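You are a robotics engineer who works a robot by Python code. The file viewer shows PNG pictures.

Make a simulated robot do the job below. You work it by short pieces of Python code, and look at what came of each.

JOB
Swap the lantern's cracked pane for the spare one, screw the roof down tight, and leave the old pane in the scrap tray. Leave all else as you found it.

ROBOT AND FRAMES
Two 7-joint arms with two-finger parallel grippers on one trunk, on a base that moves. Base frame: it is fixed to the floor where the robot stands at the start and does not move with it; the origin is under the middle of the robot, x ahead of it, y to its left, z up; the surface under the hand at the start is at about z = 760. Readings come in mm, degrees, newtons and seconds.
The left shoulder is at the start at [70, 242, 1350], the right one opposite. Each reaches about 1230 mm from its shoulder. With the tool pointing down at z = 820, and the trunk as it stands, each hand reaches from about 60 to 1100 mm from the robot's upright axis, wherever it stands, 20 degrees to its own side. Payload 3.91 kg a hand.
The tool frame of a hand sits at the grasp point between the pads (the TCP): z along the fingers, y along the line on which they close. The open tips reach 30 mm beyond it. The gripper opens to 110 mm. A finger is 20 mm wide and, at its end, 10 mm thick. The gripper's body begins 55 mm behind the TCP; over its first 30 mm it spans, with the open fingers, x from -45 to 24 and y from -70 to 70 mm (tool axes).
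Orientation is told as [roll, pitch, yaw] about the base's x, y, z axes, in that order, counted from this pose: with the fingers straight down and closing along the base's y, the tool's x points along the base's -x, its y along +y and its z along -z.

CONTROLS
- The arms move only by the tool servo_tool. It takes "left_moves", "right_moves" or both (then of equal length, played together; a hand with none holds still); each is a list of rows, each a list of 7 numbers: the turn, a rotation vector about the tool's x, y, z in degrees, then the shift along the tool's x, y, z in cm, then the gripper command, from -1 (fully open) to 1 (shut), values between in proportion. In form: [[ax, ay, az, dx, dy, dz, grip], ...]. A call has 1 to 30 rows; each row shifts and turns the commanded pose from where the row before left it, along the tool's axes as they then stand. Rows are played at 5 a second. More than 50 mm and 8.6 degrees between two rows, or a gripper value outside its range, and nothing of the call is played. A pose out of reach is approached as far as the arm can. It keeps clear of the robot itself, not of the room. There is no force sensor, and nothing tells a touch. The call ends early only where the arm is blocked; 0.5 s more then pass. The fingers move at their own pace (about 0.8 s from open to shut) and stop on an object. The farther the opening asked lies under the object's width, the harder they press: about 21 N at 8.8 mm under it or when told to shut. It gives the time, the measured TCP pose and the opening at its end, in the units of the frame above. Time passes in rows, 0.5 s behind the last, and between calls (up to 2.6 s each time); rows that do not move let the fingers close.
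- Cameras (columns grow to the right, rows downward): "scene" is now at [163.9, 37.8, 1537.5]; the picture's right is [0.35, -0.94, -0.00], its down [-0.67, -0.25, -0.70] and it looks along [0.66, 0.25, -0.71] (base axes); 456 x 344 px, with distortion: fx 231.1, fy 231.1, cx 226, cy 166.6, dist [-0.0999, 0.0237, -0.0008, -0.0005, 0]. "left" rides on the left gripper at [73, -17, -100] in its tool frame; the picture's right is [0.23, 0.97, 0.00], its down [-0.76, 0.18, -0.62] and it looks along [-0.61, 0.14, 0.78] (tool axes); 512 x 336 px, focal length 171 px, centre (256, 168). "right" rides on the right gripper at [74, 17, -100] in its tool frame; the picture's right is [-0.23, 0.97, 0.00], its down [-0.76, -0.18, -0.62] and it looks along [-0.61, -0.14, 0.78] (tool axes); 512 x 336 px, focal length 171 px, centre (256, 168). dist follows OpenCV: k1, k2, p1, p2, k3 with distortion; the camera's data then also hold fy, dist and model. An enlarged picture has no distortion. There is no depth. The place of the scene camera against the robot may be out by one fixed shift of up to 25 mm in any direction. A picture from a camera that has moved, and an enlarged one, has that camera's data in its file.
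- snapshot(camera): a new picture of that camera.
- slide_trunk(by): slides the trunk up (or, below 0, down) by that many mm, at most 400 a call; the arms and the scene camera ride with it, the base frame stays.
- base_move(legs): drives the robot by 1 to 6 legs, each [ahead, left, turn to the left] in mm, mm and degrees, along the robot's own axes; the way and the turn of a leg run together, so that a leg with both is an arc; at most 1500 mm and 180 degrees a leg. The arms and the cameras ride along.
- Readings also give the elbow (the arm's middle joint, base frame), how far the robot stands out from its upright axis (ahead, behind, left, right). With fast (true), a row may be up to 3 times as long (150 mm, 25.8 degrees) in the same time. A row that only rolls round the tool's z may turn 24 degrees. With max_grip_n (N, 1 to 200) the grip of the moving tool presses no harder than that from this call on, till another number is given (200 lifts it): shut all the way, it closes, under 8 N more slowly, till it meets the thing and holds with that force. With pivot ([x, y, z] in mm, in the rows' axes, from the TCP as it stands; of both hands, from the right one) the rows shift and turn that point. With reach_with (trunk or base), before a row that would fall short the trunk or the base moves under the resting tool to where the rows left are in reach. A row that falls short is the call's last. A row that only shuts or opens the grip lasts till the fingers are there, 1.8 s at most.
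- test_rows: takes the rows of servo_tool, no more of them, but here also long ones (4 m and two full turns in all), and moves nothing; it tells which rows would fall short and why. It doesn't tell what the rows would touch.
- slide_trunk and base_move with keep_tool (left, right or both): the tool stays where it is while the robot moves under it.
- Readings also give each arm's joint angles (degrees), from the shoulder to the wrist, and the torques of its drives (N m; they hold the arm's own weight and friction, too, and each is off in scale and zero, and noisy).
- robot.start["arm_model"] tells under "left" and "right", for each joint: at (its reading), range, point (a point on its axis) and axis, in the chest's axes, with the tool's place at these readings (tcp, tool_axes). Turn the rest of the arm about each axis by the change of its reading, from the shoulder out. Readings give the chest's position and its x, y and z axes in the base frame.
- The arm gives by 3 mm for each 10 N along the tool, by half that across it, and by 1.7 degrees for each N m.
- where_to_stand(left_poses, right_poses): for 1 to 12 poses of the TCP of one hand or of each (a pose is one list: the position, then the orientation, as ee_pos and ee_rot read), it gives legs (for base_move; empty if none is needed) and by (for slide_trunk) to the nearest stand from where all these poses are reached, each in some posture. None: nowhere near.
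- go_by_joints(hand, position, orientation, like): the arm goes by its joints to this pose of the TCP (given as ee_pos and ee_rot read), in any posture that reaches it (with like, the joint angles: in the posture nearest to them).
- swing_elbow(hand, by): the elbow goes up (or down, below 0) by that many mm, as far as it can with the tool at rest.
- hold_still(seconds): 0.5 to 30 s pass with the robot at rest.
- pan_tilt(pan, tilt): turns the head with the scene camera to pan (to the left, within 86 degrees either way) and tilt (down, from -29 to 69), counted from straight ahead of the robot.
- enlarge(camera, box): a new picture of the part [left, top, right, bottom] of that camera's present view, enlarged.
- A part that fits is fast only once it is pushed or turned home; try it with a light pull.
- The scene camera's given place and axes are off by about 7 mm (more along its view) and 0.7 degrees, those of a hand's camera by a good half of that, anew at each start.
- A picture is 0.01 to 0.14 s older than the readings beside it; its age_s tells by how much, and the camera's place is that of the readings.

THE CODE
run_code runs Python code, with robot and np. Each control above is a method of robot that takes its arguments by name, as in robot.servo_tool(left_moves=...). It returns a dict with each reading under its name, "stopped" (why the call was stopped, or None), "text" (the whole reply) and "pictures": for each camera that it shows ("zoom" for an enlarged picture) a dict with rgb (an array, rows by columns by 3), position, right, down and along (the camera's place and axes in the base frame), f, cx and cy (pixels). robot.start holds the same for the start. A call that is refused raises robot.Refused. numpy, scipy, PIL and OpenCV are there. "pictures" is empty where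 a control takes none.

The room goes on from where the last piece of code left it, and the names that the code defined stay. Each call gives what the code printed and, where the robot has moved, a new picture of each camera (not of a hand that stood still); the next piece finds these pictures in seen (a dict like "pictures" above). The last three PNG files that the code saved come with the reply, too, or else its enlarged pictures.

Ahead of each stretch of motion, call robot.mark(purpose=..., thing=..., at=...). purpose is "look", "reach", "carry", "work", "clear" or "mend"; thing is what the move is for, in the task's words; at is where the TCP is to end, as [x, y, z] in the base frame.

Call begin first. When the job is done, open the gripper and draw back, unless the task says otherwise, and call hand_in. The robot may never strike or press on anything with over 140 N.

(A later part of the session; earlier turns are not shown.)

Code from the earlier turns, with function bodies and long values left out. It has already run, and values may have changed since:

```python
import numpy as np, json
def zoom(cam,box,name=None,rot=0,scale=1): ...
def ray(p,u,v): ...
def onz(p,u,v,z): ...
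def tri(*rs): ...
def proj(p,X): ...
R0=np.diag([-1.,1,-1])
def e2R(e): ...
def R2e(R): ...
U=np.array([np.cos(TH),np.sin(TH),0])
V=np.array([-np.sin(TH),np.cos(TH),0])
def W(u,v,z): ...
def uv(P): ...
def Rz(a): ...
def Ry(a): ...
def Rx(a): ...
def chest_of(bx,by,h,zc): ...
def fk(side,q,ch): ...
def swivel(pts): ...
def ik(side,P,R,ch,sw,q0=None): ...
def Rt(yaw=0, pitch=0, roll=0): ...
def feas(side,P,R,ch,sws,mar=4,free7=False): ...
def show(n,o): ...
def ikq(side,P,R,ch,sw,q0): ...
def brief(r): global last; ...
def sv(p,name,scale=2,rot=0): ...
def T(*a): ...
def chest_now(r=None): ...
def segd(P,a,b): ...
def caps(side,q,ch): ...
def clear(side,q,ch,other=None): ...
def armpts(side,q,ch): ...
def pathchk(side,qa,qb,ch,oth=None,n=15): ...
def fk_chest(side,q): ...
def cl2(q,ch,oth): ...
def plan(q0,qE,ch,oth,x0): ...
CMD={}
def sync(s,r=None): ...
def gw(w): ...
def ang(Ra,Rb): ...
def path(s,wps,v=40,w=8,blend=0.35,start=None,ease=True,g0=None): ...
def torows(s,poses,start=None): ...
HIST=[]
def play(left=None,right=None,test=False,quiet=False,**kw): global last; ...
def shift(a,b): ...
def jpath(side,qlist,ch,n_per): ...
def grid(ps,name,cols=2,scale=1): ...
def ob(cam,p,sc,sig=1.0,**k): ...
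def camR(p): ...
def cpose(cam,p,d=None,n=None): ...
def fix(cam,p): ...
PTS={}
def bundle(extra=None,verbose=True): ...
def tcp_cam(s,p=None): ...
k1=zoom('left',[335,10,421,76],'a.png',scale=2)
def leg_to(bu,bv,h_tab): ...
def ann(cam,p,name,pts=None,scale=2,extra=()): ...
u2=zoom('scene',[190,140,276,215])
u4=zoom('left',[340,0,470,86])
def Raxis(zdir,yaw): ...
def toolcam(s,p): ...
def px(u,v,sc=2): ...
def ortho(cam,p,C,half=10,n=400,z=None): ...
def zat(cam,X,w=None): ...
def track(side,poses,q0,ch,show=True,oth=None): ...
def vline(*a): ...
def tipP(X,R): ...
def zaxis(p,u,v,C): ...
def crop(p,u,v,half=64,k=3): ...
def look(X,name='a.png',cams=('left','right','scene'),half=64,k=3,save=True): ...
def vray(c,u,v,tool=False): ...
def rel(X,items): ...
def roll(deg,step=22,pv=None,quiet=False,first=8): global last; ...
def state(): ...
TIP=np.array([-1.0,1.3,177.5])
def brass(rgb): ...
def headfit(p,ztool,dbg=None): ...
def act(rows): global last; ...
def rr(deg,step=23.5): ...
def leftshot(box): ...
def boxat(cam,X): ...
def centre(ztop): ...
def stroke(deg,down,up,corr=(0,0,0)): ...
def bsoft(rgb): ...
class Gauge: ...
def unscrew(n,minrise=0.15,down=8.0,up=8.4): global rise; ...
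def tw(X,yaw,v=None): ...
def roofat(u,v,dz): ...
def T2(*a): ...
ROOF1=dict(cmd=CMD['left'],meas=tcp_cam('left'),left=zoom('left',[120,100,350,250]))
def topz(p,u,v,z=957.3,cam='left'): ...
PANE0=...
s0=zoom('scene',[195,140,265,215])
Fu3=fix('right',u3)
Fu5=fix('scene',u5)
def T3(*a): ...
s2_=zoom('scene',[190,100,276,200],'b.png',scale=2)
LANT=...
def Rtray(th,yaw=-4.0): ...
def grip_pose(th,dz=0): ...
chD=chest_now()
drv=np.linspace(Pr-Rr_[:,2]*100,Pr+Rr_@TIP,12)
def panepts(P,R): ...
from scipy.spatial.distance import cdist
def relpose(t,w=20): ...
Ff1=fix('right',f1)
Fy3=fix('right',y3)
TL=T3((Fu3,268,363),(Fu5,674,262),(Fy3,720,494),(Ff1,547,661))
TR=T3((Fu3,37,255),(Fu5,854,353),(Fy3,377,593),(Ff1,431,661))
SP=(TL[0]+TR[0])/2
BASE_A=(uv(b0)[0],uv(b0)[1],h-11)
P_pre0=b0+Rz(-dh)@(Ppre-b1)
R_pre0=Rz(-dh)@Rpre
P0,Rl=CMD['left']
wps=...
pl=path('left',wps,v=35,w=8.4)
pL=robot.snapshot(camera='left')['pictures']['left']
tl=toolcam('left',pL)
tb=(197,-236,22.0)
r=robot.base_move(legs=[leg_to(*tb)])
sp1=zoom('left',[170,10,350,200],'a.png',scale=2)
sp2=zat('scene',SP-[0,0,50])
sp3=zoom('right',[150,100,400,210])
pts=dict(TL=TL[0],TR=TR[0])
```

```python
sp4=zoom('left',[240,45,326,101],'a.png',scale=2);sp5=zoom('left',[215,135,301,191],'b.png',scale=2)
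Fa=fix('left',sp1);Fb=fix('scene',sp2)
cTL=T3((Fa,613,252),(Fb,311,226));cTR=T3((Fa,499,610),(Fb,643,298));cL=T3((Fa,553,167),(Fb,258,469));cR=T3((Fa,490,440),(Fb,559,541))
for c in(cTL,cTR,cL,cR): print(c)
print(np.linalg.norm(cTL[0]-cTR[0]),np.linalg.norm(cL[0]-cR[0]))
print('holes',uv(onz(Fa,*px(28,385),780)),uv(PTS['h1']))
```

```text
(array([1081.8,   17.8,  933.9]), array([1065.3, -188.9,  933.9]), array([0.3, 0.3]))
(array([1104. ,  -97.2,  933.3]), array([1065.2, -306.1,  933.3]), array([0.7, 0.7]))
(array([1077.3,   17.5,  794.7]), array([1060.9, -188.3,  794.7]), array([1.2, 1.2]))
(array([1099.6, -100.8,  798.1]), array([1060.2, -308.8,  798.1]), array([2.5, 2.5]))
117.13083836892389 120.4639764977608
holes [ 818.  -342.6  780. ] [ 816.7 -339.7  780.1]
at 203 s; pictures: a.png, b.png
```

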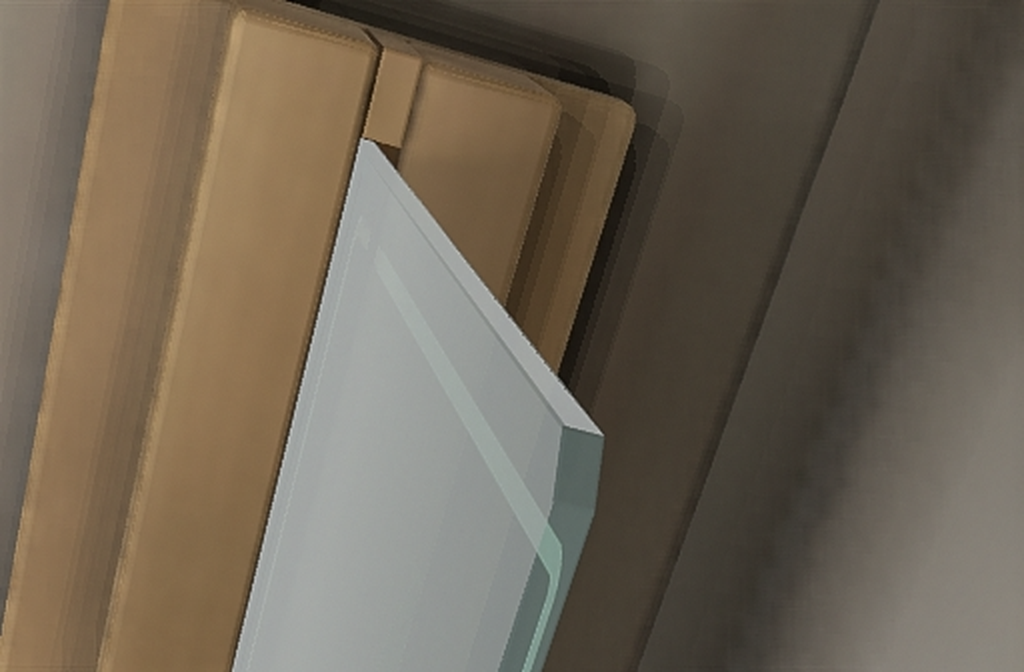

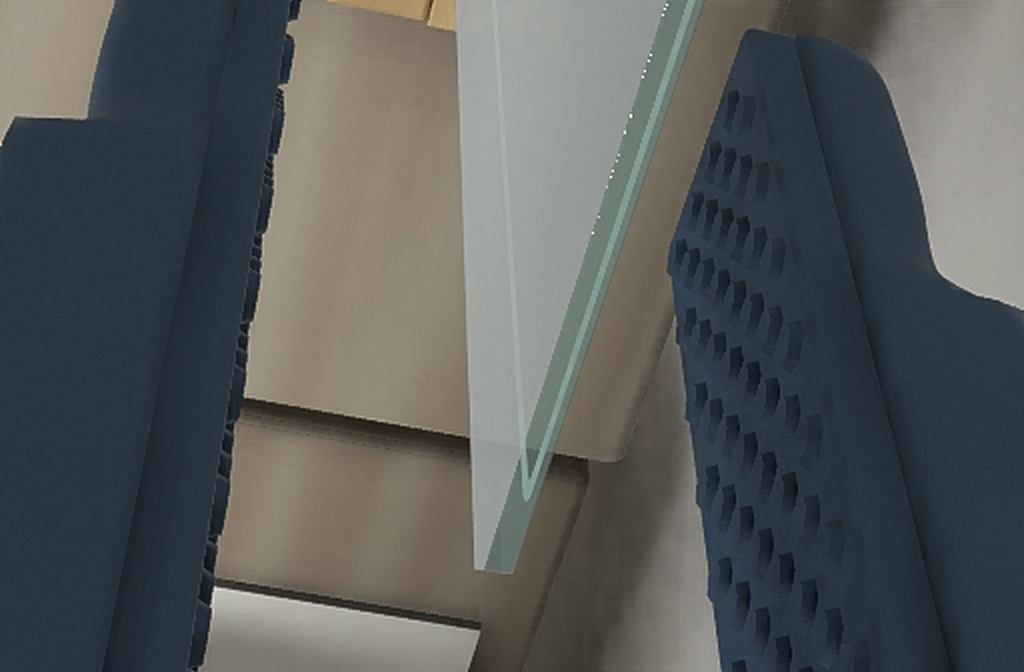

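```python
Pl,Rl=tcp_cam('left',sp1);offL=Pl-CMD['left'][0];print(offL,R2e(Rl))
Rs=Rt(-90);Pt=W(1061.5,-247.6,932)
pl=path('left',[(Pt-offL+[0,0,46],Rs,gw(28)),(Pt-offL,Rs,gw(24),16)],v=16)
play(left=pl,test=True)
play(left=pl)
sp6=zoom('left',[205,40,335,210],'a.png',scale=2);print(uv(tcp_cam('left',sp6)[0]))
sp7=zat('scene',SP-[0,0,50]);sv(sp7,'b.png')
```

```text
[1.1 0.2 0.5] [ -0.1  -0.3 -79.4]
TEST 7 every row is in reach
t 205.5 stopped None
left [1090.0, -41.4, 929.8] [0.2, 0.4, -79.0] w 24.6 uv [1062.1 -248.6  929.8] q [54.2, -14.8, -69.8, 47.9, -135.3, 85.6, 125.2] elbow uv [ 630.   17. 1190.]
right [921.0, -117.0, 1302.2] [0.1, -0.2, -6.8] w 31.6 uv [ 881.8 -290.6 1302.2] q [89.9, 66.0, -87.3, 127.4, -89.2, 92.1, -78.3] elbow uv [ 776. -780. 1480.]
base [241.9, -195.1, 33.4] chest [258.1, -194.3, 1478.8] [853.0, 270.0, 318.0, 812.0]
left meas-cmd [ 1.9 -0.7 -1.7] [ 0.4 -0.1 -0. ]
[1061.8 -249.1  929.7]
at 205 s; pictures: scene, right, left, a.png, b.png
```

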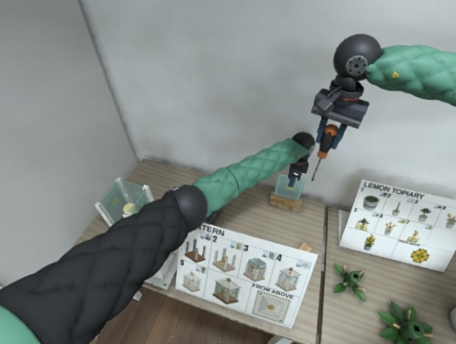

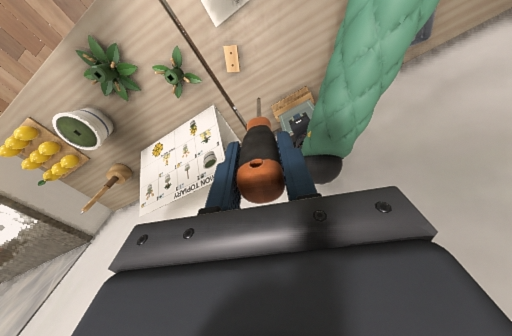

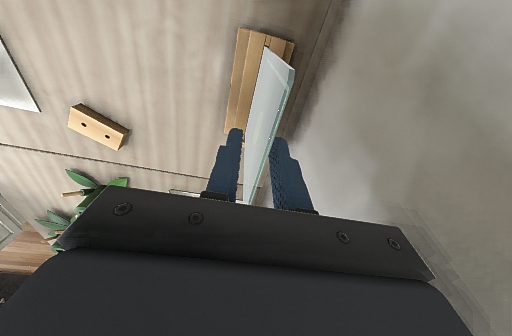

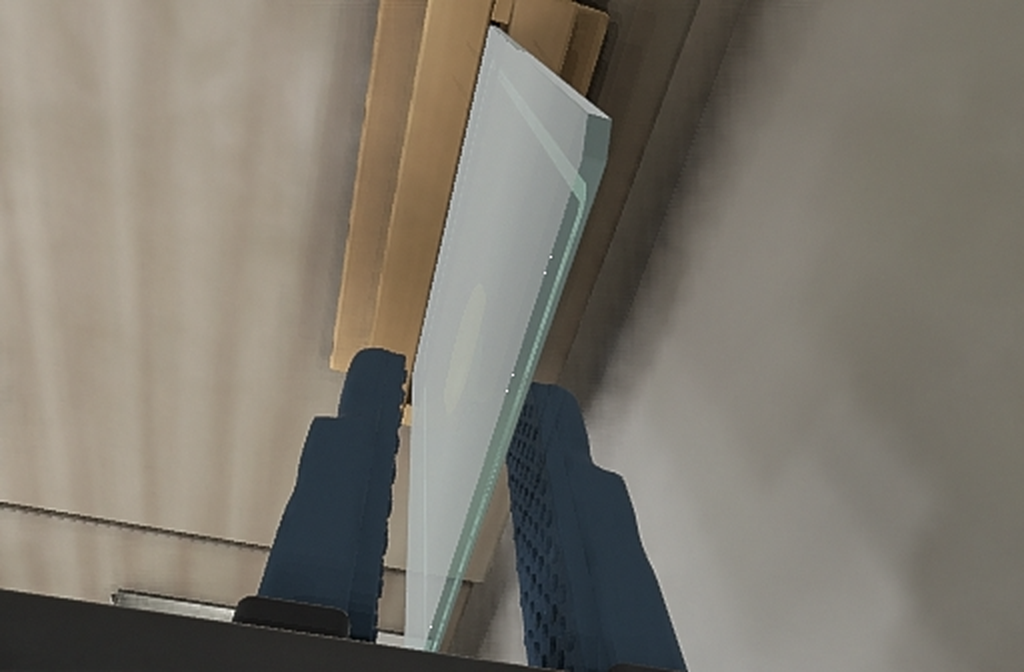

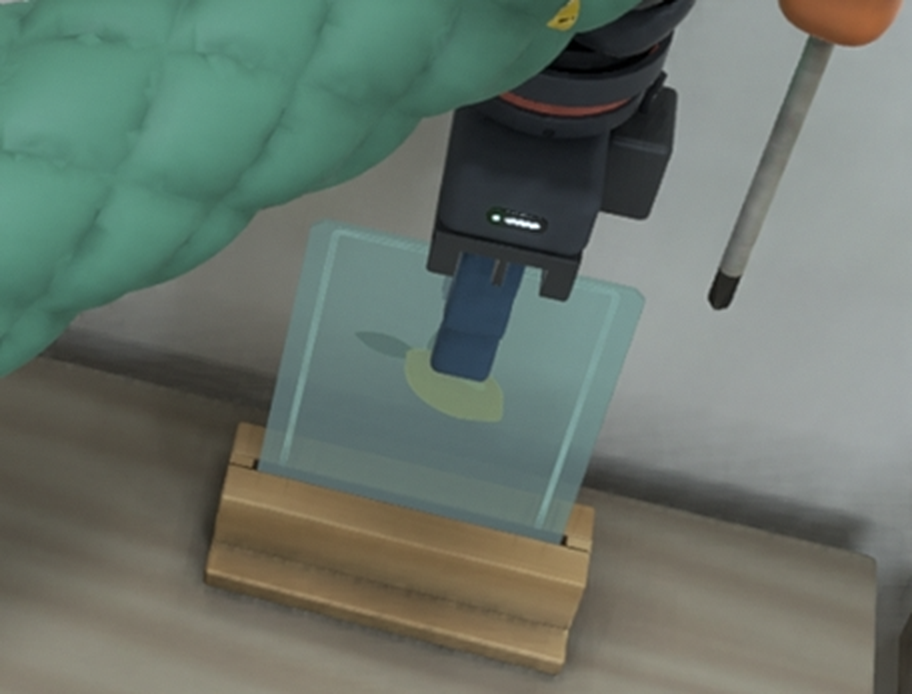

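```python
P0,Rs=CMD['left']
play(left=[(P0,Rs,gw(14)),(P0,Rs,1.0)],quiet=True);print(last['left_width'])
robot.mark(purpose="carry",thing="spare pane",at=list(map(float,W(688,369,1160))))
pl=path('left',[(P0+[0,0,42],None,None,12),(P0+[0,0,80]-U*22,None,None,22)])
play(left=pl)
sp8=zoom('left',[205,40,335,210]);sp9=zat('scene',SP-[0,0,50]);grid([sp8,sp9,sp7],'a.png',cols=3)
```

```text
2.7
t 208.4 stopped None
left [1067.0, -44.7, 1008.6] [0.2, 0.0, -79.1] w 2.6 uv [1038.9 -247.5 1008.6] q [55.6, -10.4, -68.6, 61.4, -133.3, 94.1, 130.6] elbow uv [ 630.   60. 1195.]
right [921.3, -117.2, 1302.1] [0.1, -0.2, -6.8] w 31.6 uv [ 882.  -290.8 1302.1] q [89.9, 66.1, -87.3, 127.4, -89.2, 92.0, -78.4] elbow uv [ 777. -783. 1480.]
base [241.9, -195.1, 33.4] chest [258.0, -193.9, 1478.8] [833.0, 270.0, 314.0, 812.0]
left meas-cmd [ 0.5  0.2 -2.9] [ 0.  -0.2 -0.1]
at 208 s; pictures: scene, left, a.png
```

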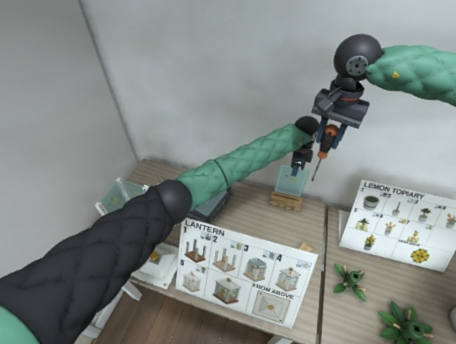

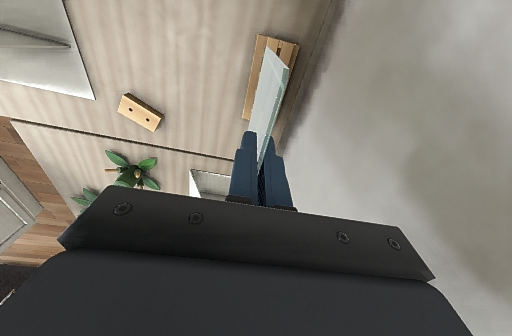

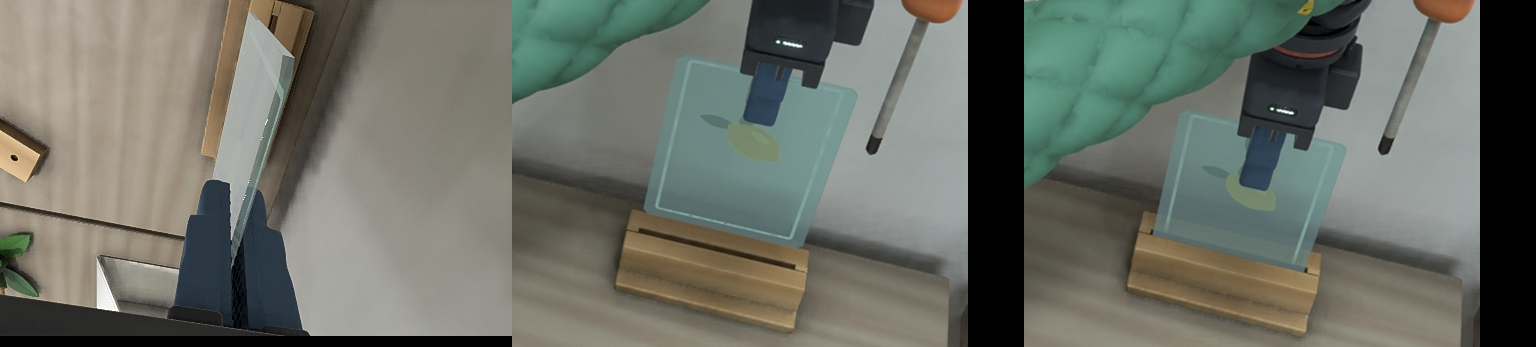

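```python
r=robot.base_move(legs=[leg_to(*BASE_A)]);brief(r)
sync('left');sync('right');chD=chest_now()
P0,Rs=CMD['left'];y0=R2e(Rs)[2]%360;print(y0)
Pr,Rr_=CMD['right'];drv=np.linspace(Pr-Rr_[:,2]*100,Pr+Rr_@TIP,12)
Pins=W(688,369.2,1150)
wps=[(W(875,170,1110),e2R([0,0,y0-55]),None),(W(830,235,1165),e2R([0,0,y0-105]),None),(W(745,325,1172),e2R([0,0,135]),None),(Pins,e2R([0,0,100.7]),None)]
pl=path('left',wps,v=35,w=8.3);print(len(pl))
track('left',pl,last['left_joint angles'],chD,3,(drv,))
def panepts(P,R): return np.array([P+R@[x,0,z] for x in np.linspace(-59,59,5) for z in np.linspace(-7,165,7)])
print([int(cdist(panepts(P,R),LANT).min()) for P,R,g in pl])
r=play(left=pl,test=True)
```

```text
t 210.3 stopped None
left [850.4, 297.0, 1009.4] [0.1, 0.1, -52.8] w 2.6 uv [ 891.4  129.3 1009.4] q [55.6, -10.5, -68.6, 61.3, -133.3, 94.0, 130.6] elbow uv [ 386.  224. 1195.]
right [751.5, 164.2, 1300.1] [0.2, 0.0, 19.5] w 31.6 uv [ 769.    17.8 1300.1] q [89.9, 66.2, -87.3, 127.4, -89.2, 92.0, -78.5] elbow uv [ 887. -464. 1481.]
base [175.6, -203.8, 59.9] chest [189.7, -196.9, 1478.2] [833.0, 270.0, 312.0, 814.0]
307.2
27
0 [  56.  -11.  -69.   61. -133.   94.  129.] 0.0 [121. 149. 324.  11.] [ 891.  131. 1013.] [ 400.  231. 1190.]
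3 [  60.   -8.  -71.   64. -128.   96.  108.] 0.0 [144. 145. 293.  28.] [ 884.  148. 1055.] [ 398.  262. 1215.]
6 [  64.   -6.  -72.   68. -123.   97.   85.] 0.0 [173. 155. 262.  46.] [ 876.  166. 1100.] [ 394.  293. 1246.]
9 [  67.   -2.  -73.   72. -118.   98.   61.] 0.0 [185. 157. 226.  68.] [ 858.  195. 1131.] [ 378.  329. 1271.]
12 [  70.    2.  -75.   75. -114.   98.   37.] 0.0 [203. 166. 192.  72.] [ 835.  227. 1158.] [ 356.  363. 1294.]
15 [  72.    7.  -76.   79. -111.   97.   12.] 0.0 [217. 168. 160.  89.] [ 806.  260. 1167.] [ 326.  395. 1309.]
18 [  73.   11.  -78.   82. -108.   96.  -13.] 0.0 [235. 167. 131. 127.] [ 775.  294. 1170.] [ 293.  424. 1321.]
21 [  74.   16.  -79.   85. -106.   94.  -39.] 0.0 [258. 171. 106. 159.] [ 742.  327. 1170.] [ 258.  449. 1332.]
24 [  74.   21.  -81.   89. -105.   92.  -65.] 0.0 [279. 154.  84. 175.] [ 702.  359. 1155.] [ 214.  471. 1336.]
26 [  74.   23.  -82.   90. -105.   91.  -74.] 0.0 [288. 147.  77. 187.] [ 688.  369. 1150.] [ 199.  478. 1338.]
[111, 106, 101, 97, 96, 96, 97, 96, 92, 89, 82, 76, 72, 67, 60, 50, 47, 45, 50, 50, 51, 48, 43, 44, 40, 31, 28]
TEST 27 every row is in reach
at 210 s; pictures: scene, right, left
```

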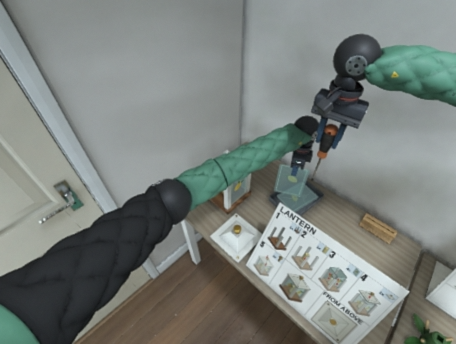

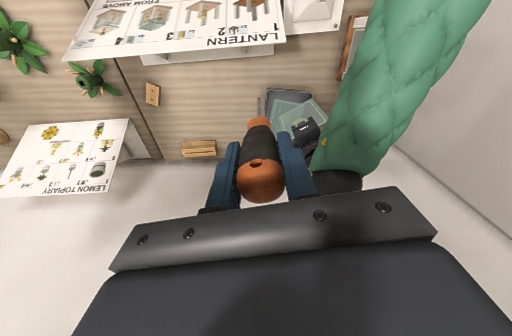

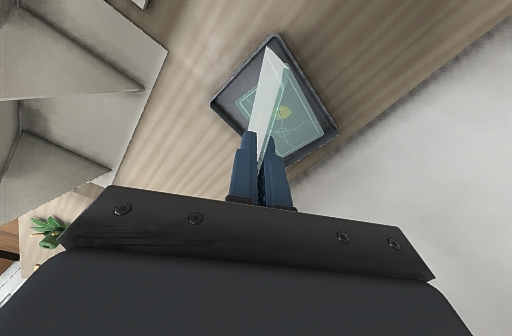

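```python
Pins=W(688.5,368.5,1136)
wps=[(W(875,170,1110),e2R([0,0,y0-55]),None),(W(830,235,1165),e2R([0,0,y0-105]),None),(W(735,330,1172),e2R([0,0,130]),None),(Pins+[0,0,16],e2R([0,0,103]),None),(Pins,e2R([0,0,100.7]),None,14)]
pl=path('left',wps,v=35,w=8.3)
play(left=pl)
i1_=zoom('left',[226,15,312,71]);i2_=zoom('left',[208,95,294,151]);i3_=zoom('scene',[195,135,271,192]);i4_=zoom('right',[385,0,471,56])
sv(i1_,'a.png');sv(i2_,'b.png');grid([i3_,i4_],'c.png',scale=1.6)
Pl,Rl=tcp_cam('left',i1_);print(uv(Pl),R2e(Rl))
```

```text
t 216.3 stopped None
left [603.1, 492.4, 1135.5] [0.3, 0.0, 101.1] w 2.6 uv [ 686.   368.3 1135.5] q [74.1, 23.2, -83.2, 89.2, -105.0, 90.0, -73.5] elbow uv [ 187.  467. 1342.]
right [749.1, 166.1, 1301.4] [0.1, -0.1, 19.5] w 31.6 uv [ 767.    20.1 1301.4] q [89.9, 66.6, -87.2, 127.5, -89.1, 92.0, -78.8] elbow uv [ 887. -471. 1479.]
base [175.6, -203.8, 59.9] chest [185.5, -193.3, 1477.1] [874.0, 270.0, 502.0, 810.0]
left meas-cmd [-2.4 -0.7 -0.5] [-0.1  0.3  0.4]
[ 685.5  368.6 1136.1] [  0.3  -0.  101.2]
at 216 s; pictures: scene, left, a.png, b.png, c.png
```

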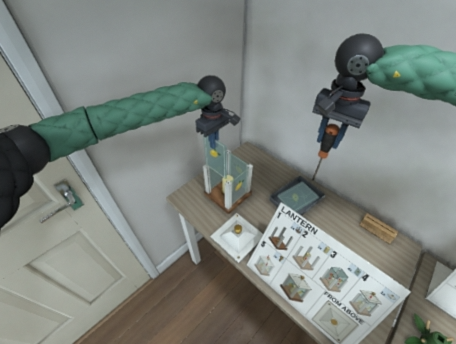

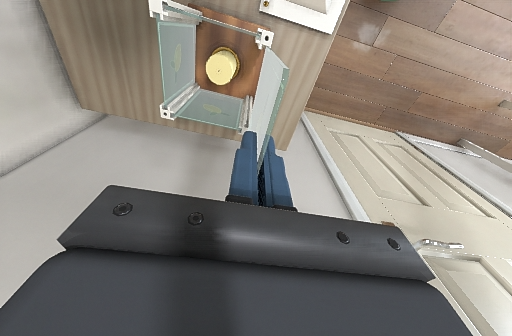

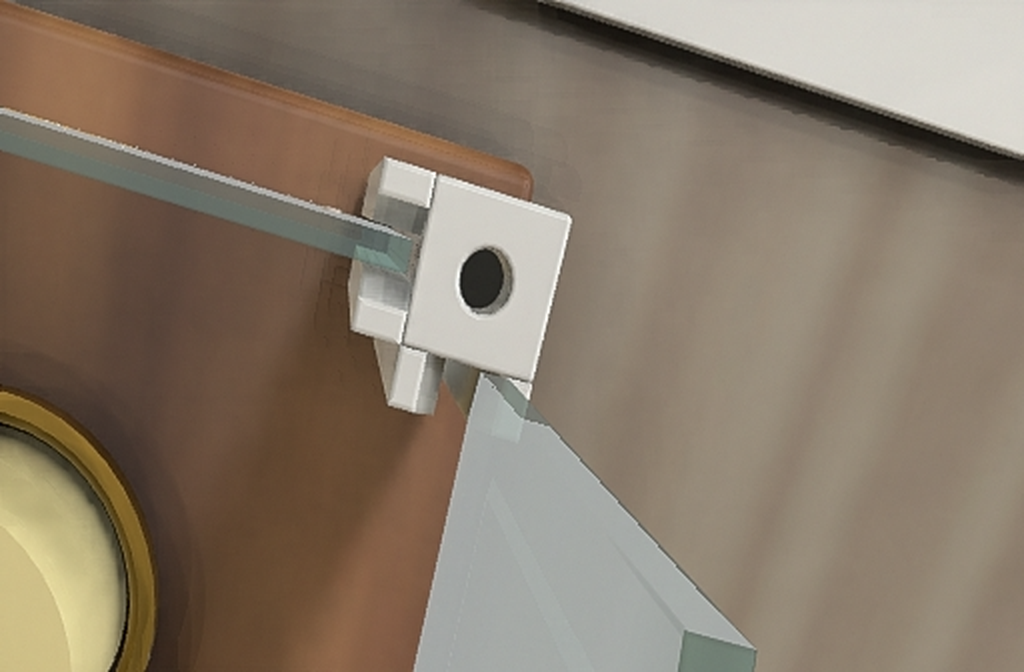

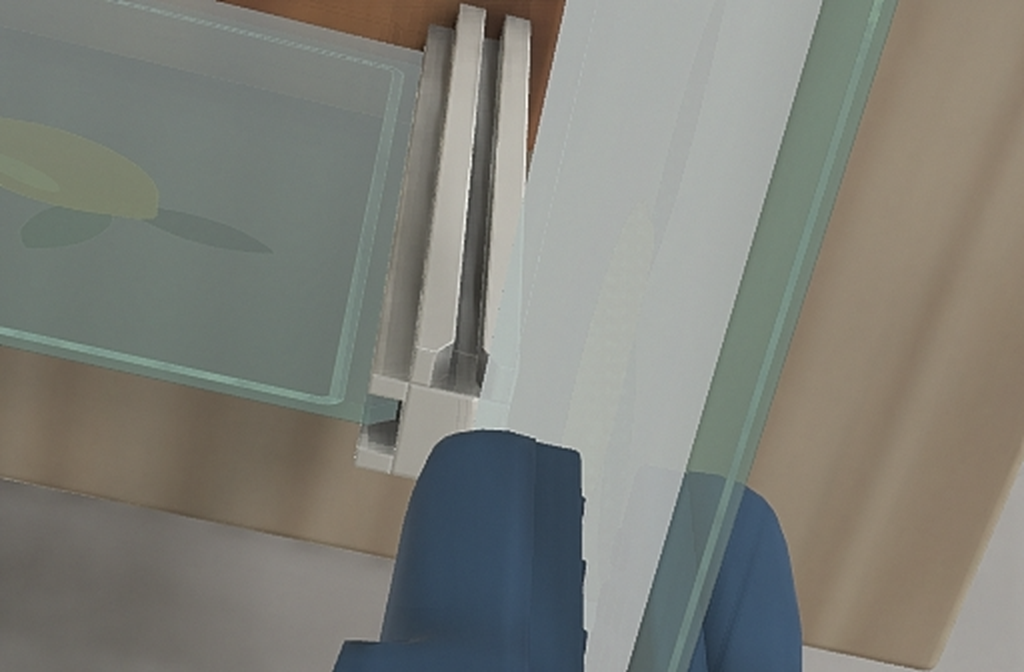

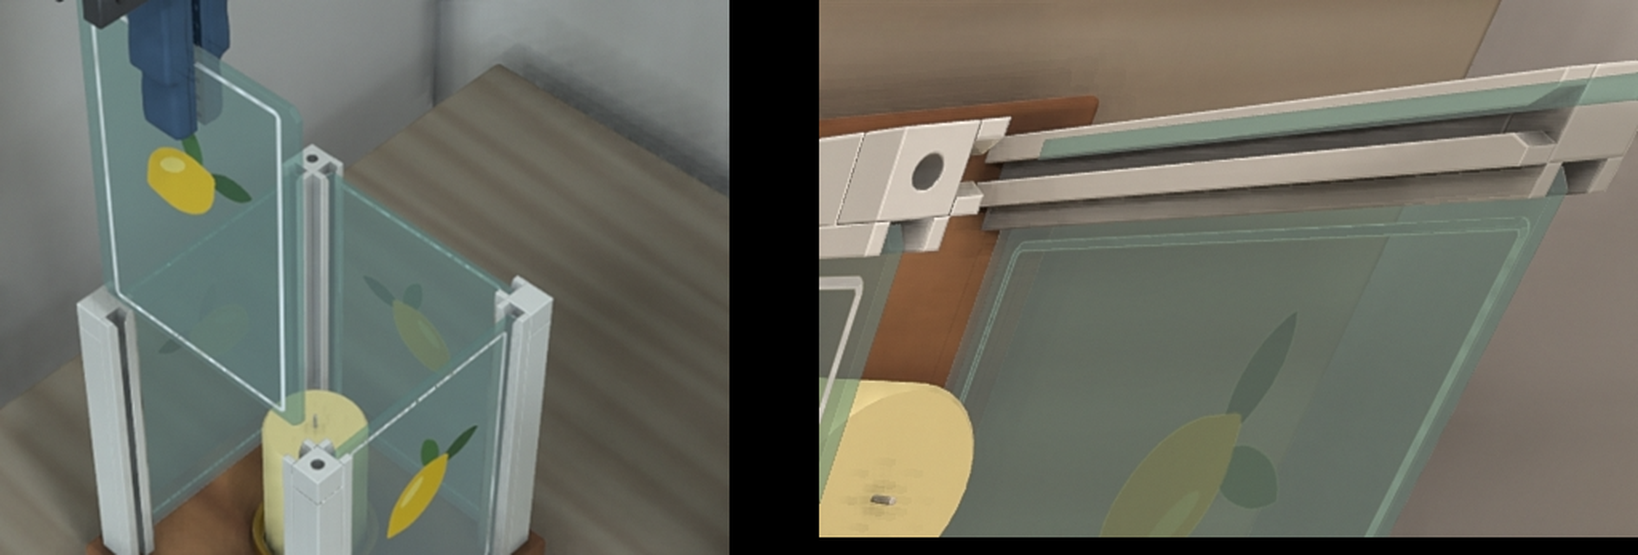

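```python
gR=(topz(i1_,405,343)+topz(i1_,533,381))/2;gL=topz(i2_,457,390);print('grooves',uv(gR),uv(gL),np.linalg.norm(gR-gL),'hole',uv(topz(i1_,486,280)))
zb=Pl[2]-164.5
cRn=topz(i1_,490,376,zb+4);cLn=topz(i2_,472,415,zb+4)-U*1.5
print('pane corners',uv(cRn),uv(cLn),np.linalg.norm(cRn-cLn))
tcorn=onz(toolcam('left',i1_),*px(718,640),-3);print('top near corner in tool',tcorn,'bottom',Rl.T@(cRn-Pl),Rl.T@(cLn-Pl))
Fi=fix('scene',i3_)
def sc16(u,v): return ray(Fi,(u+.5)/1.6,(v+.5)/1.6)
print('scene+left near corner',uv(tri(sc16(304,419),ray(fix('left',i1_),*px(498,378)))[0]),'hole',uv(tri(sc16(317,465),ray(fix('left',i1_),*px(486,280)))[0]))
Fr=fix('right',i4_)
def r16(u,v): return ray(Fr,(u-819+.5)/1.6,(v+.5)/1.6)
print('right+left',uv(tri(r16(1040,149),ray(fix('left',i1_),*px(490,400)))[0]),uv(tri(r16(927,171),ray(fix('left',i1_),*px(486,280)))[0]))
```

```text
grooves [686.7 308.1 957.3] [688.5 426.5 957.3] 118.42799325967243 hole [686.8 300.8 957.3]
pane corners [685.4 308.1 975.6] [685.3 421.  975.6] 112.96109146957106
top near corner in tool [60.7 -0.2 -3. ] bottom [ 60.6  -0.5 160.5] [-52.4  -0.7 160.5]
scene+left near corner [685.7 307.1 983.1] hole [687.1 300.5 958.3]
right+left [686.1 309.9 974.5] [687.8 300.7 956. ]
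at 216 s; pictures: none, as the robot has not moved
```

```python
P0,R0c=CMD['left'];pv=np.array([2,0,164.5])
Xb=P0+R0c@pv
Rn=Rz(-0.6)@Rx(-0.25)@R0c
Xn=Xb+U*2.1+V*0.8
Pn=Xn-Rn@pv
robot.mark(purpose="work",thing="spare pane, down into the grooves",at=list(map(float,W(687.5,369,950))))
play(left=[(Pn+[0,0,-z],Rn,1.0) for z in (2,5,9,13,17,21,25,29)])
i1b=zoom('left',[226,15,312,71]);i2b=zoom('left',[208,100,294,156]);i3b=zoom('scene',[195,135,271,192]);i4b=zoom('right',[385,0,471,56])
grid([i1b,i2b,i3b,i4b],'a.png',scale=1.4);print(last['left_joint torques'],HIST[-2][1]['left_joint torques'])
```

```text
t 218.2 stopped None
left [605.1, 494.9, 1107.8] [-0.1, 0.3, 100.1] w 2.6 uv [ 688.4  370.3 1107.8] q [72.7, 22.9, -84.0, 87.9, -106.0, 88.0, -75.4] elbow uv [ 186.  464. 1328.]
right [749.0, 166.1, 1301.4] [0.1, -0.1, 19.5] w 31.6 uv [ 766.9   20.1 1301.4] q [89.9, 66.6, -87.2, 127.5, -89.1, 92.0, -78.8] elbow uv [ 887. -471. 1479.]
base [175.6, -203.8, 59.9] chest [185.5, -193.3, 1477.1] [878.0, 270.0, 499.0, 810.0]
left meas-cmd [-2.4 -0.1  0.8] [-0.  -0.2  0. ]
[63.85, 0.04, 19.98, 6.87, 0.35, -0.46, -0.07] [63.55, -0.79, 21.2, 6.14, 0.4, -0.31, 0.12]
at 218 s; pictures: scene, left, a.png
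```

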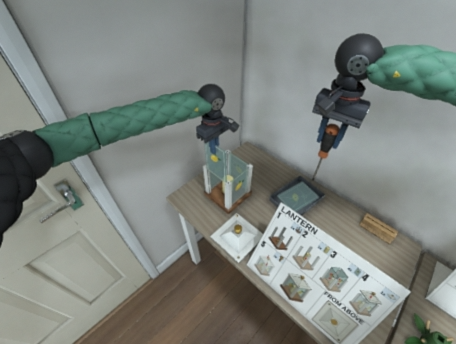

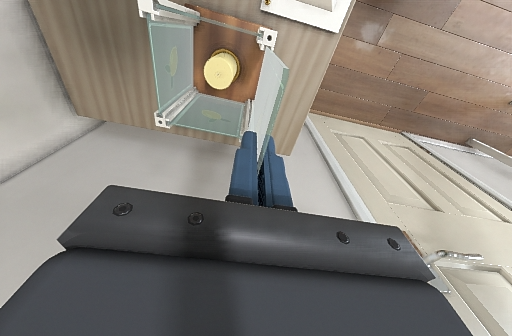

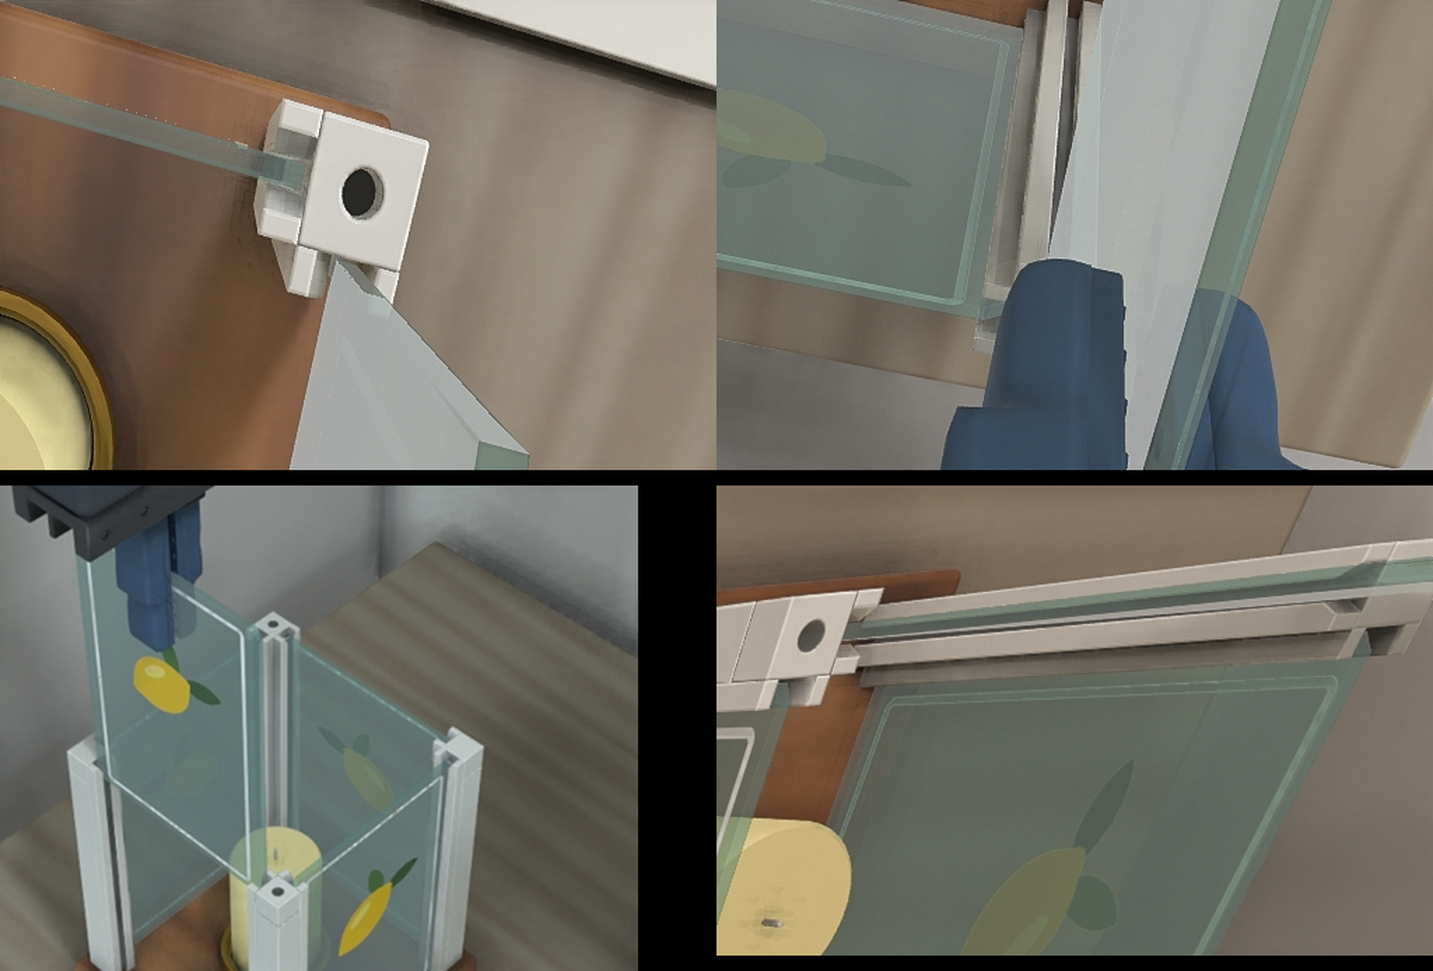

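```python
P0,Rn=CMD['left'];z0=tcp_cam('left')[0][2];print(z0)
pl=path('left',[(P0-[0,0,1107.5-958],None,None,16),(P0-[0,0,1107.5-947.0],None,None,4)])
play(left=pl)
print(last['left_joint torques'],uv(tcp_cam('left')[0]))
i1c=zoom('left',[250,25,336,81]);i3c=zoom('scene',[195,140,265,215]);i4c=zoom('right',[385,0,471,56])
sv(i1c,'a.png');grid([s0,i3c],'b.png',scale=1.5);sv(i4c,'c.png')
```

```text
1108.9157695826023
t 221.4 stopped None
left [605.7, 495.7, 948.6] [-0.2, 0.1, 100.1] w 2.6 uv [689.2 371.  948.6] q [64.5, 19.9, -87.9, 78.9, -112.8, 78.5, -78.9] elbow uv [ 192.  432. 1256.]
right [749.0, 166.2, 1301.4] [0.1, -0.1, 19.5] w 31.6 uv [ 767.    20.2 1301.4] q [89.9, 66.6, -87.3, 127.5, -89.2, 91.9, -78.8] elbow uv [ 887. -471. 1482.]
base [175.6, -203.8, 59.9] chest [185.0, -194.1, 1478.2] [880.0, 270.0, 472.0, 810.0]
left meas-cmd [-1.8  0.7  2.1] [ 0.2 -0.2  0. ]
[59.66, -1.14, 18.96, 9.23, 0.69, -0.56, -0.06] [687.6 370.2 949.2]
at 221 s; pictures: scene, left, a.png, b.png, c.png
```

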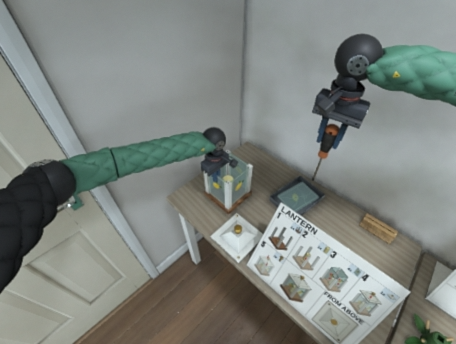

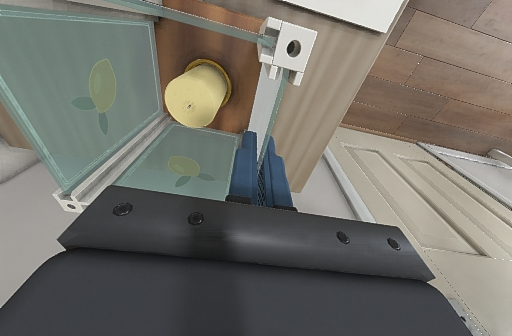

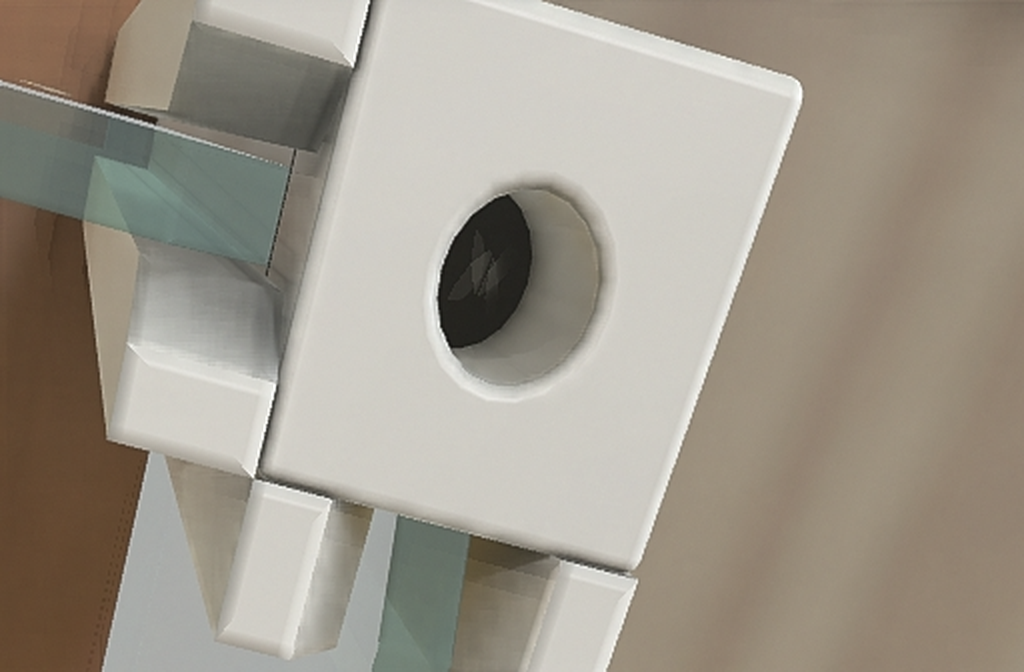

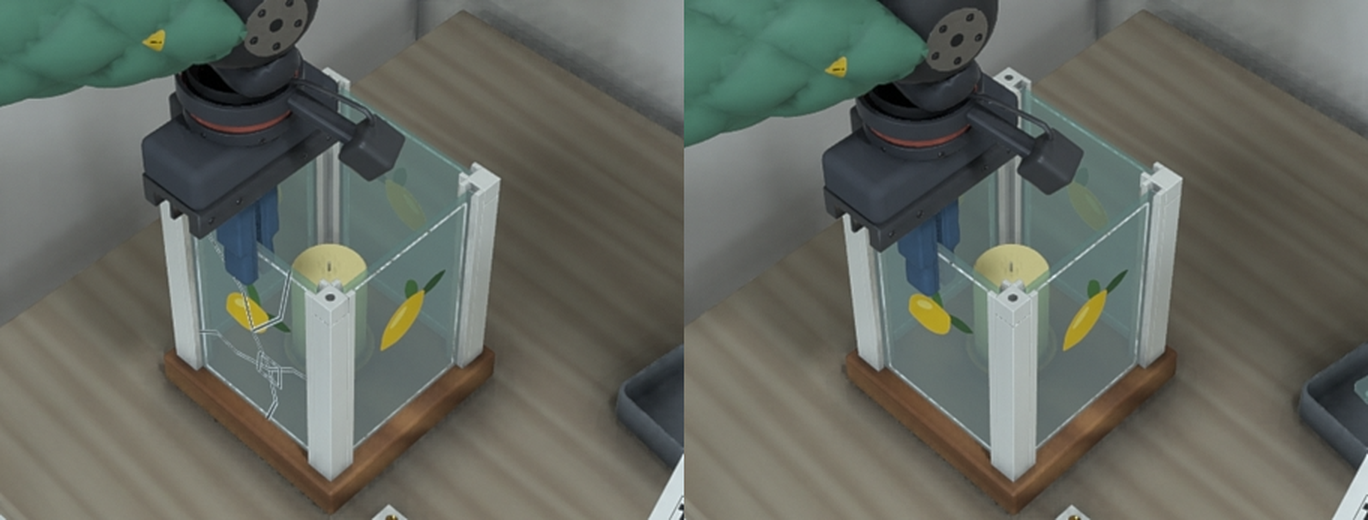

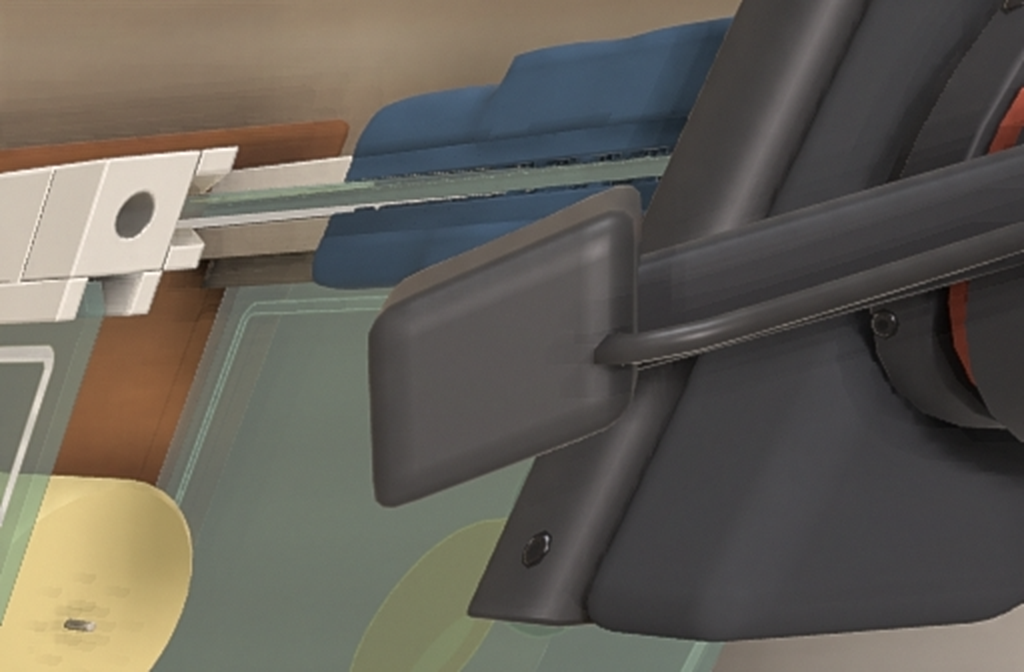

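```python
P0,Rn=CMD['left']
Pk1,Rk1=ROOF1['cmd'];Pk1m=ROOF1['meas'][0];print(Pk1,Pk1m)
robot.mark(purpose="clear",thing="spare pane",at=list(map(float,P0+[0,0,70])))
pl=[(P0+[0,0,1],Rn,gw(22)),(P0+[0,0,2],Rn,gw(26))]
Ppre=Pk1+[0,0,4.5]-Rk1[:,2]*38+[0,0,6]
wps=[(P0+[0,0,68],Rn,gw(28),22),(W(650,335,1035),Rz(11-75)@Ry(-12)@R0@Rz(180),gw(36)),(W(585,250,955),Rz(11-50)@Ry(-48)@R0@Rz(180),gw(46)),(Ppre+[0,0,20],Rk1,gw(48)),(Ppre,Rk1,gw(48),15)]
pl+=path('left',wps,v=35,g0=gw(26),start=(P0+[0,0,2],Rn));print(len(pl))
track('left',pl,last['left_joint angles'],chest_now(),3)
r=play(left=pl,test=True)
play(left=pl[:6],quiet=True)
j0=zoom('left',[60,0,340,200])
robot.mark(purpose="reach",thing="lantern roof",at=list(map(float,Pk1m)))
play(left=pl[6:])
j1=zoom('left',[120,80,350,230],'a.png',scale=2);j2=zoom('scene',[195,140,265,215],'b.png',scale=2);sv(j0,'c.png')
```

```text
[563.3 306.6 831.6] [561.9 306.6 836.6]
20
0 [  65.   19.  -88.   79. -113.   79.  -79.] 0.0 [195. -13. 116. 999.] [691. 370. 947.] [ 208.  439. 1248.]
3 [  66.   20.  -87.   80. -112.   80.  -78.] 0.0 [198. -13. 110. 999.] [691. 370. 968.] [ 206.  445. 1257.]
6 [  67.   23.  -84.   86. -108.   83.  -72.] 0.0 [213.  19.  96. 999.] [ 678.  359. 1020.] [ 187.  459. 1271.]
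9 [  60.   28.  -78.   93. -101.   77.  -59.] 0.0 [216.  36.  95. 999.] [ 637.  318. 1019.] [ 119.  460. 1231.]
12 [ 48.  33. -72.  98. -96.  61. -54.] 0.0 [171.  50. 121. 999.] [603. 273. 977.] [  40.  434. 1167.]
15 [ 34.  34. -64.  96. -84.  47. -66.] 0.0 [127.  59. 180. 999.] [586. 235. 916.] [ -18.  373. 1093.]
18 [ 25.  29. -57.  89. -72.  46. -84.] 0.0 [106.  10. 230. 999.] [586. 219. 859.] [ -26.  309. 1039.]
19 [ 25.  29. -57.  88. -72.  46. -85.] 0.0 [105.   8. 231. 999.] [586. 219. 855.] [ -25.  307. 1038.]
TEST 20 every row is in reach
t 226.2 stopped None
left [530.4, 326.7, 854.9] [0.1, 69.9, 146.2] w 47.4 uv [583.  219.5 854.9] q [25.1, 29.2, -58.0, 87.5, -70.6, 45.8, -85.7] elbow uv [ -32.  303. 1047.]
right [748.9, 166.5, 1301.4] [0.1, -0.2, 19.6] w 31.6 uv [ 766.9   20.5 1301.4] q [89.8, 66.5, -87.3, 127.1, -89.2, 91.8, -79.1] elbow uv [ 889. -473. 1481.]
base [175.6, -203.8, 59.9] chest [182.8, -196.1, 1478.4] [710.0, 270.0, 576.0, 808.0]
left meas-cmd [-3.3  0.1 -0.2] [0.  0.1 0.1]
at 226 s; pictures: scene, left, a.png, b.png, c.png
```

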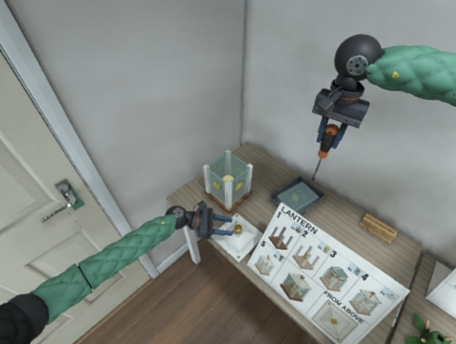

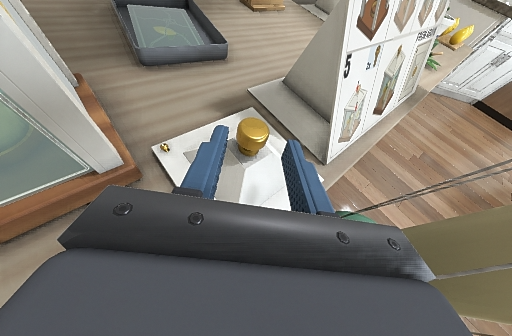

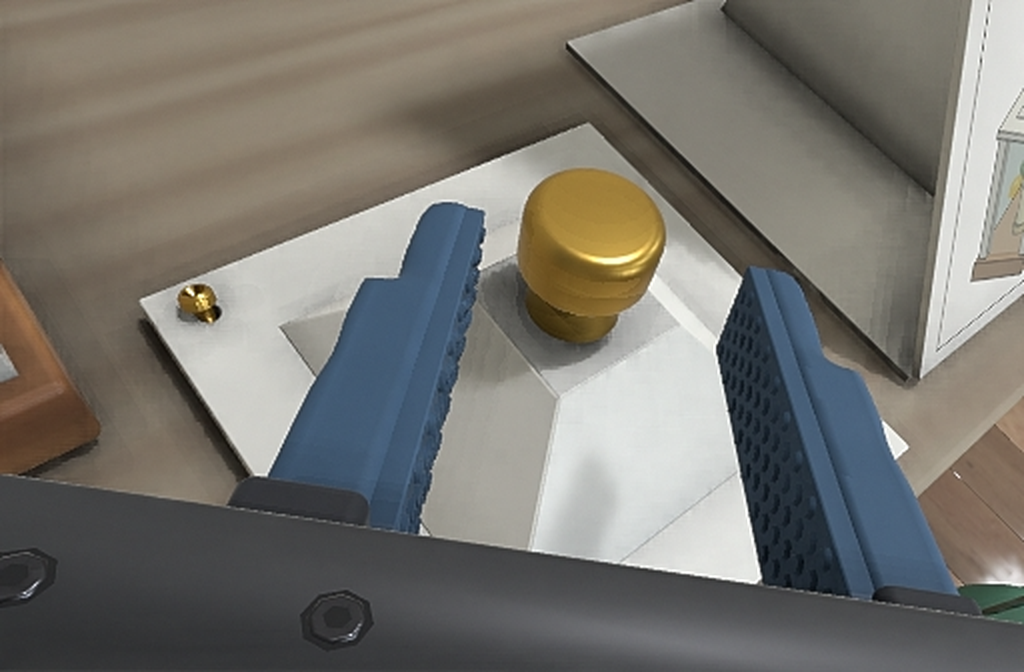

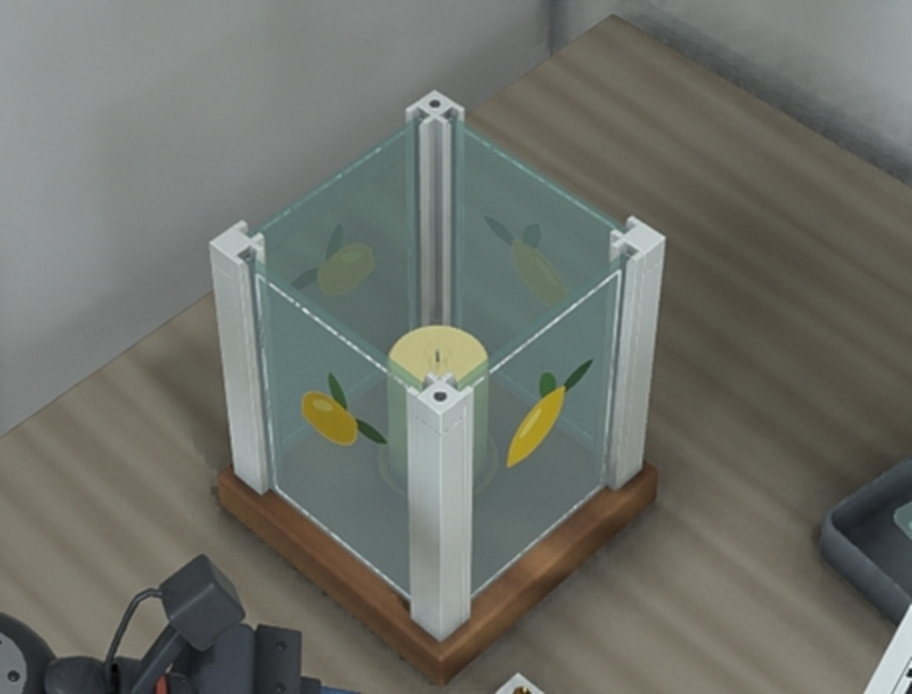

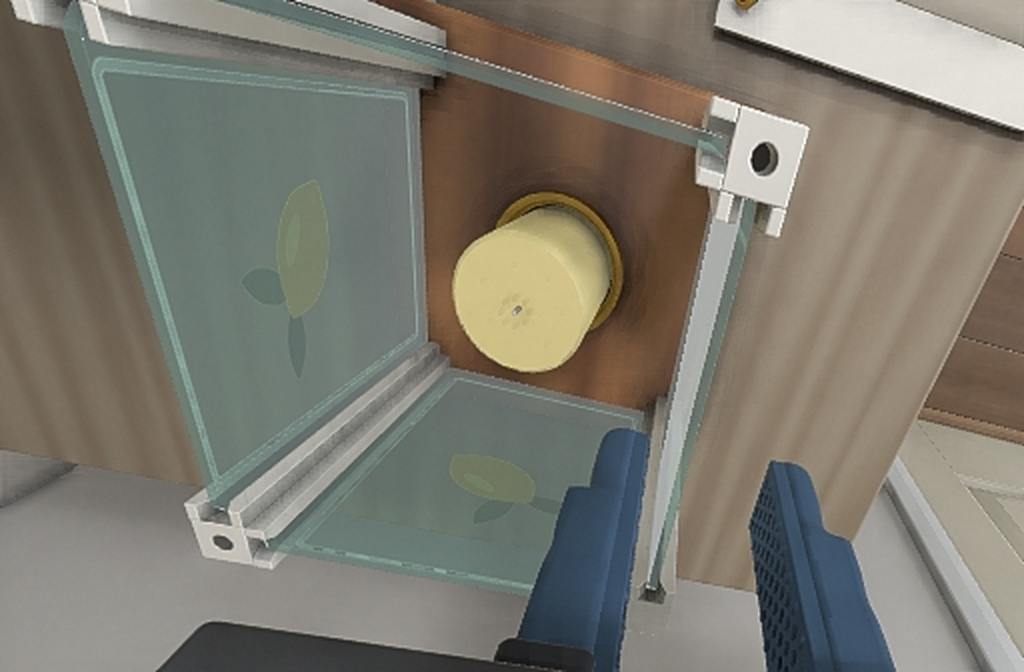

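```python
Pl,Rl=tcp_cam('left',j1);offL=Pl-CMD['left'][0];print(offL)
tFL=topz(j1,559,398,802.4);tFR=topz(j1,679,325,802.4);tBL=topz(j1,478,272,802.4);kc=(tFR+tBL)/2
print(uv(tFL),uv(tFR),uv(tBL),uv(kc),uv(topz(j1,139,301,766)),uv(topz(j1,590,124,766)),uv(topz(j1,909,446,766)))
Pgoal=np.r_[kc[:2],0]+W(-11.2,11.2,835.0);print(Pgoal,Pk1m)
pl=path('left',[(Pgoal-offL,Rk1,gw(40))],v=15)
play(left=pl,quiet=True);print(tcp_cam('left')[0])
j3=zoom('left',[120,100,350,250])
grid([ROOF1['left'],j3],'a.png',scale=1.4)
tl=toolcam('left',j3)
```

```text
[-4.   0.   1.6]
[603.8 200.8 802.4] [603.6 160.5 802.4] [644.1 195.2 802.4] [623.8 177.8 802.4] [704.9 261.1 766. ] [703.2  98.4 766. ] [541.5  99.5 766. ]
[565.3 302.5 835. ] [561.9 306.6 836.6]
[565.9 303.3 834.5]
at 228 s; pictures: scene, left, a.png
```

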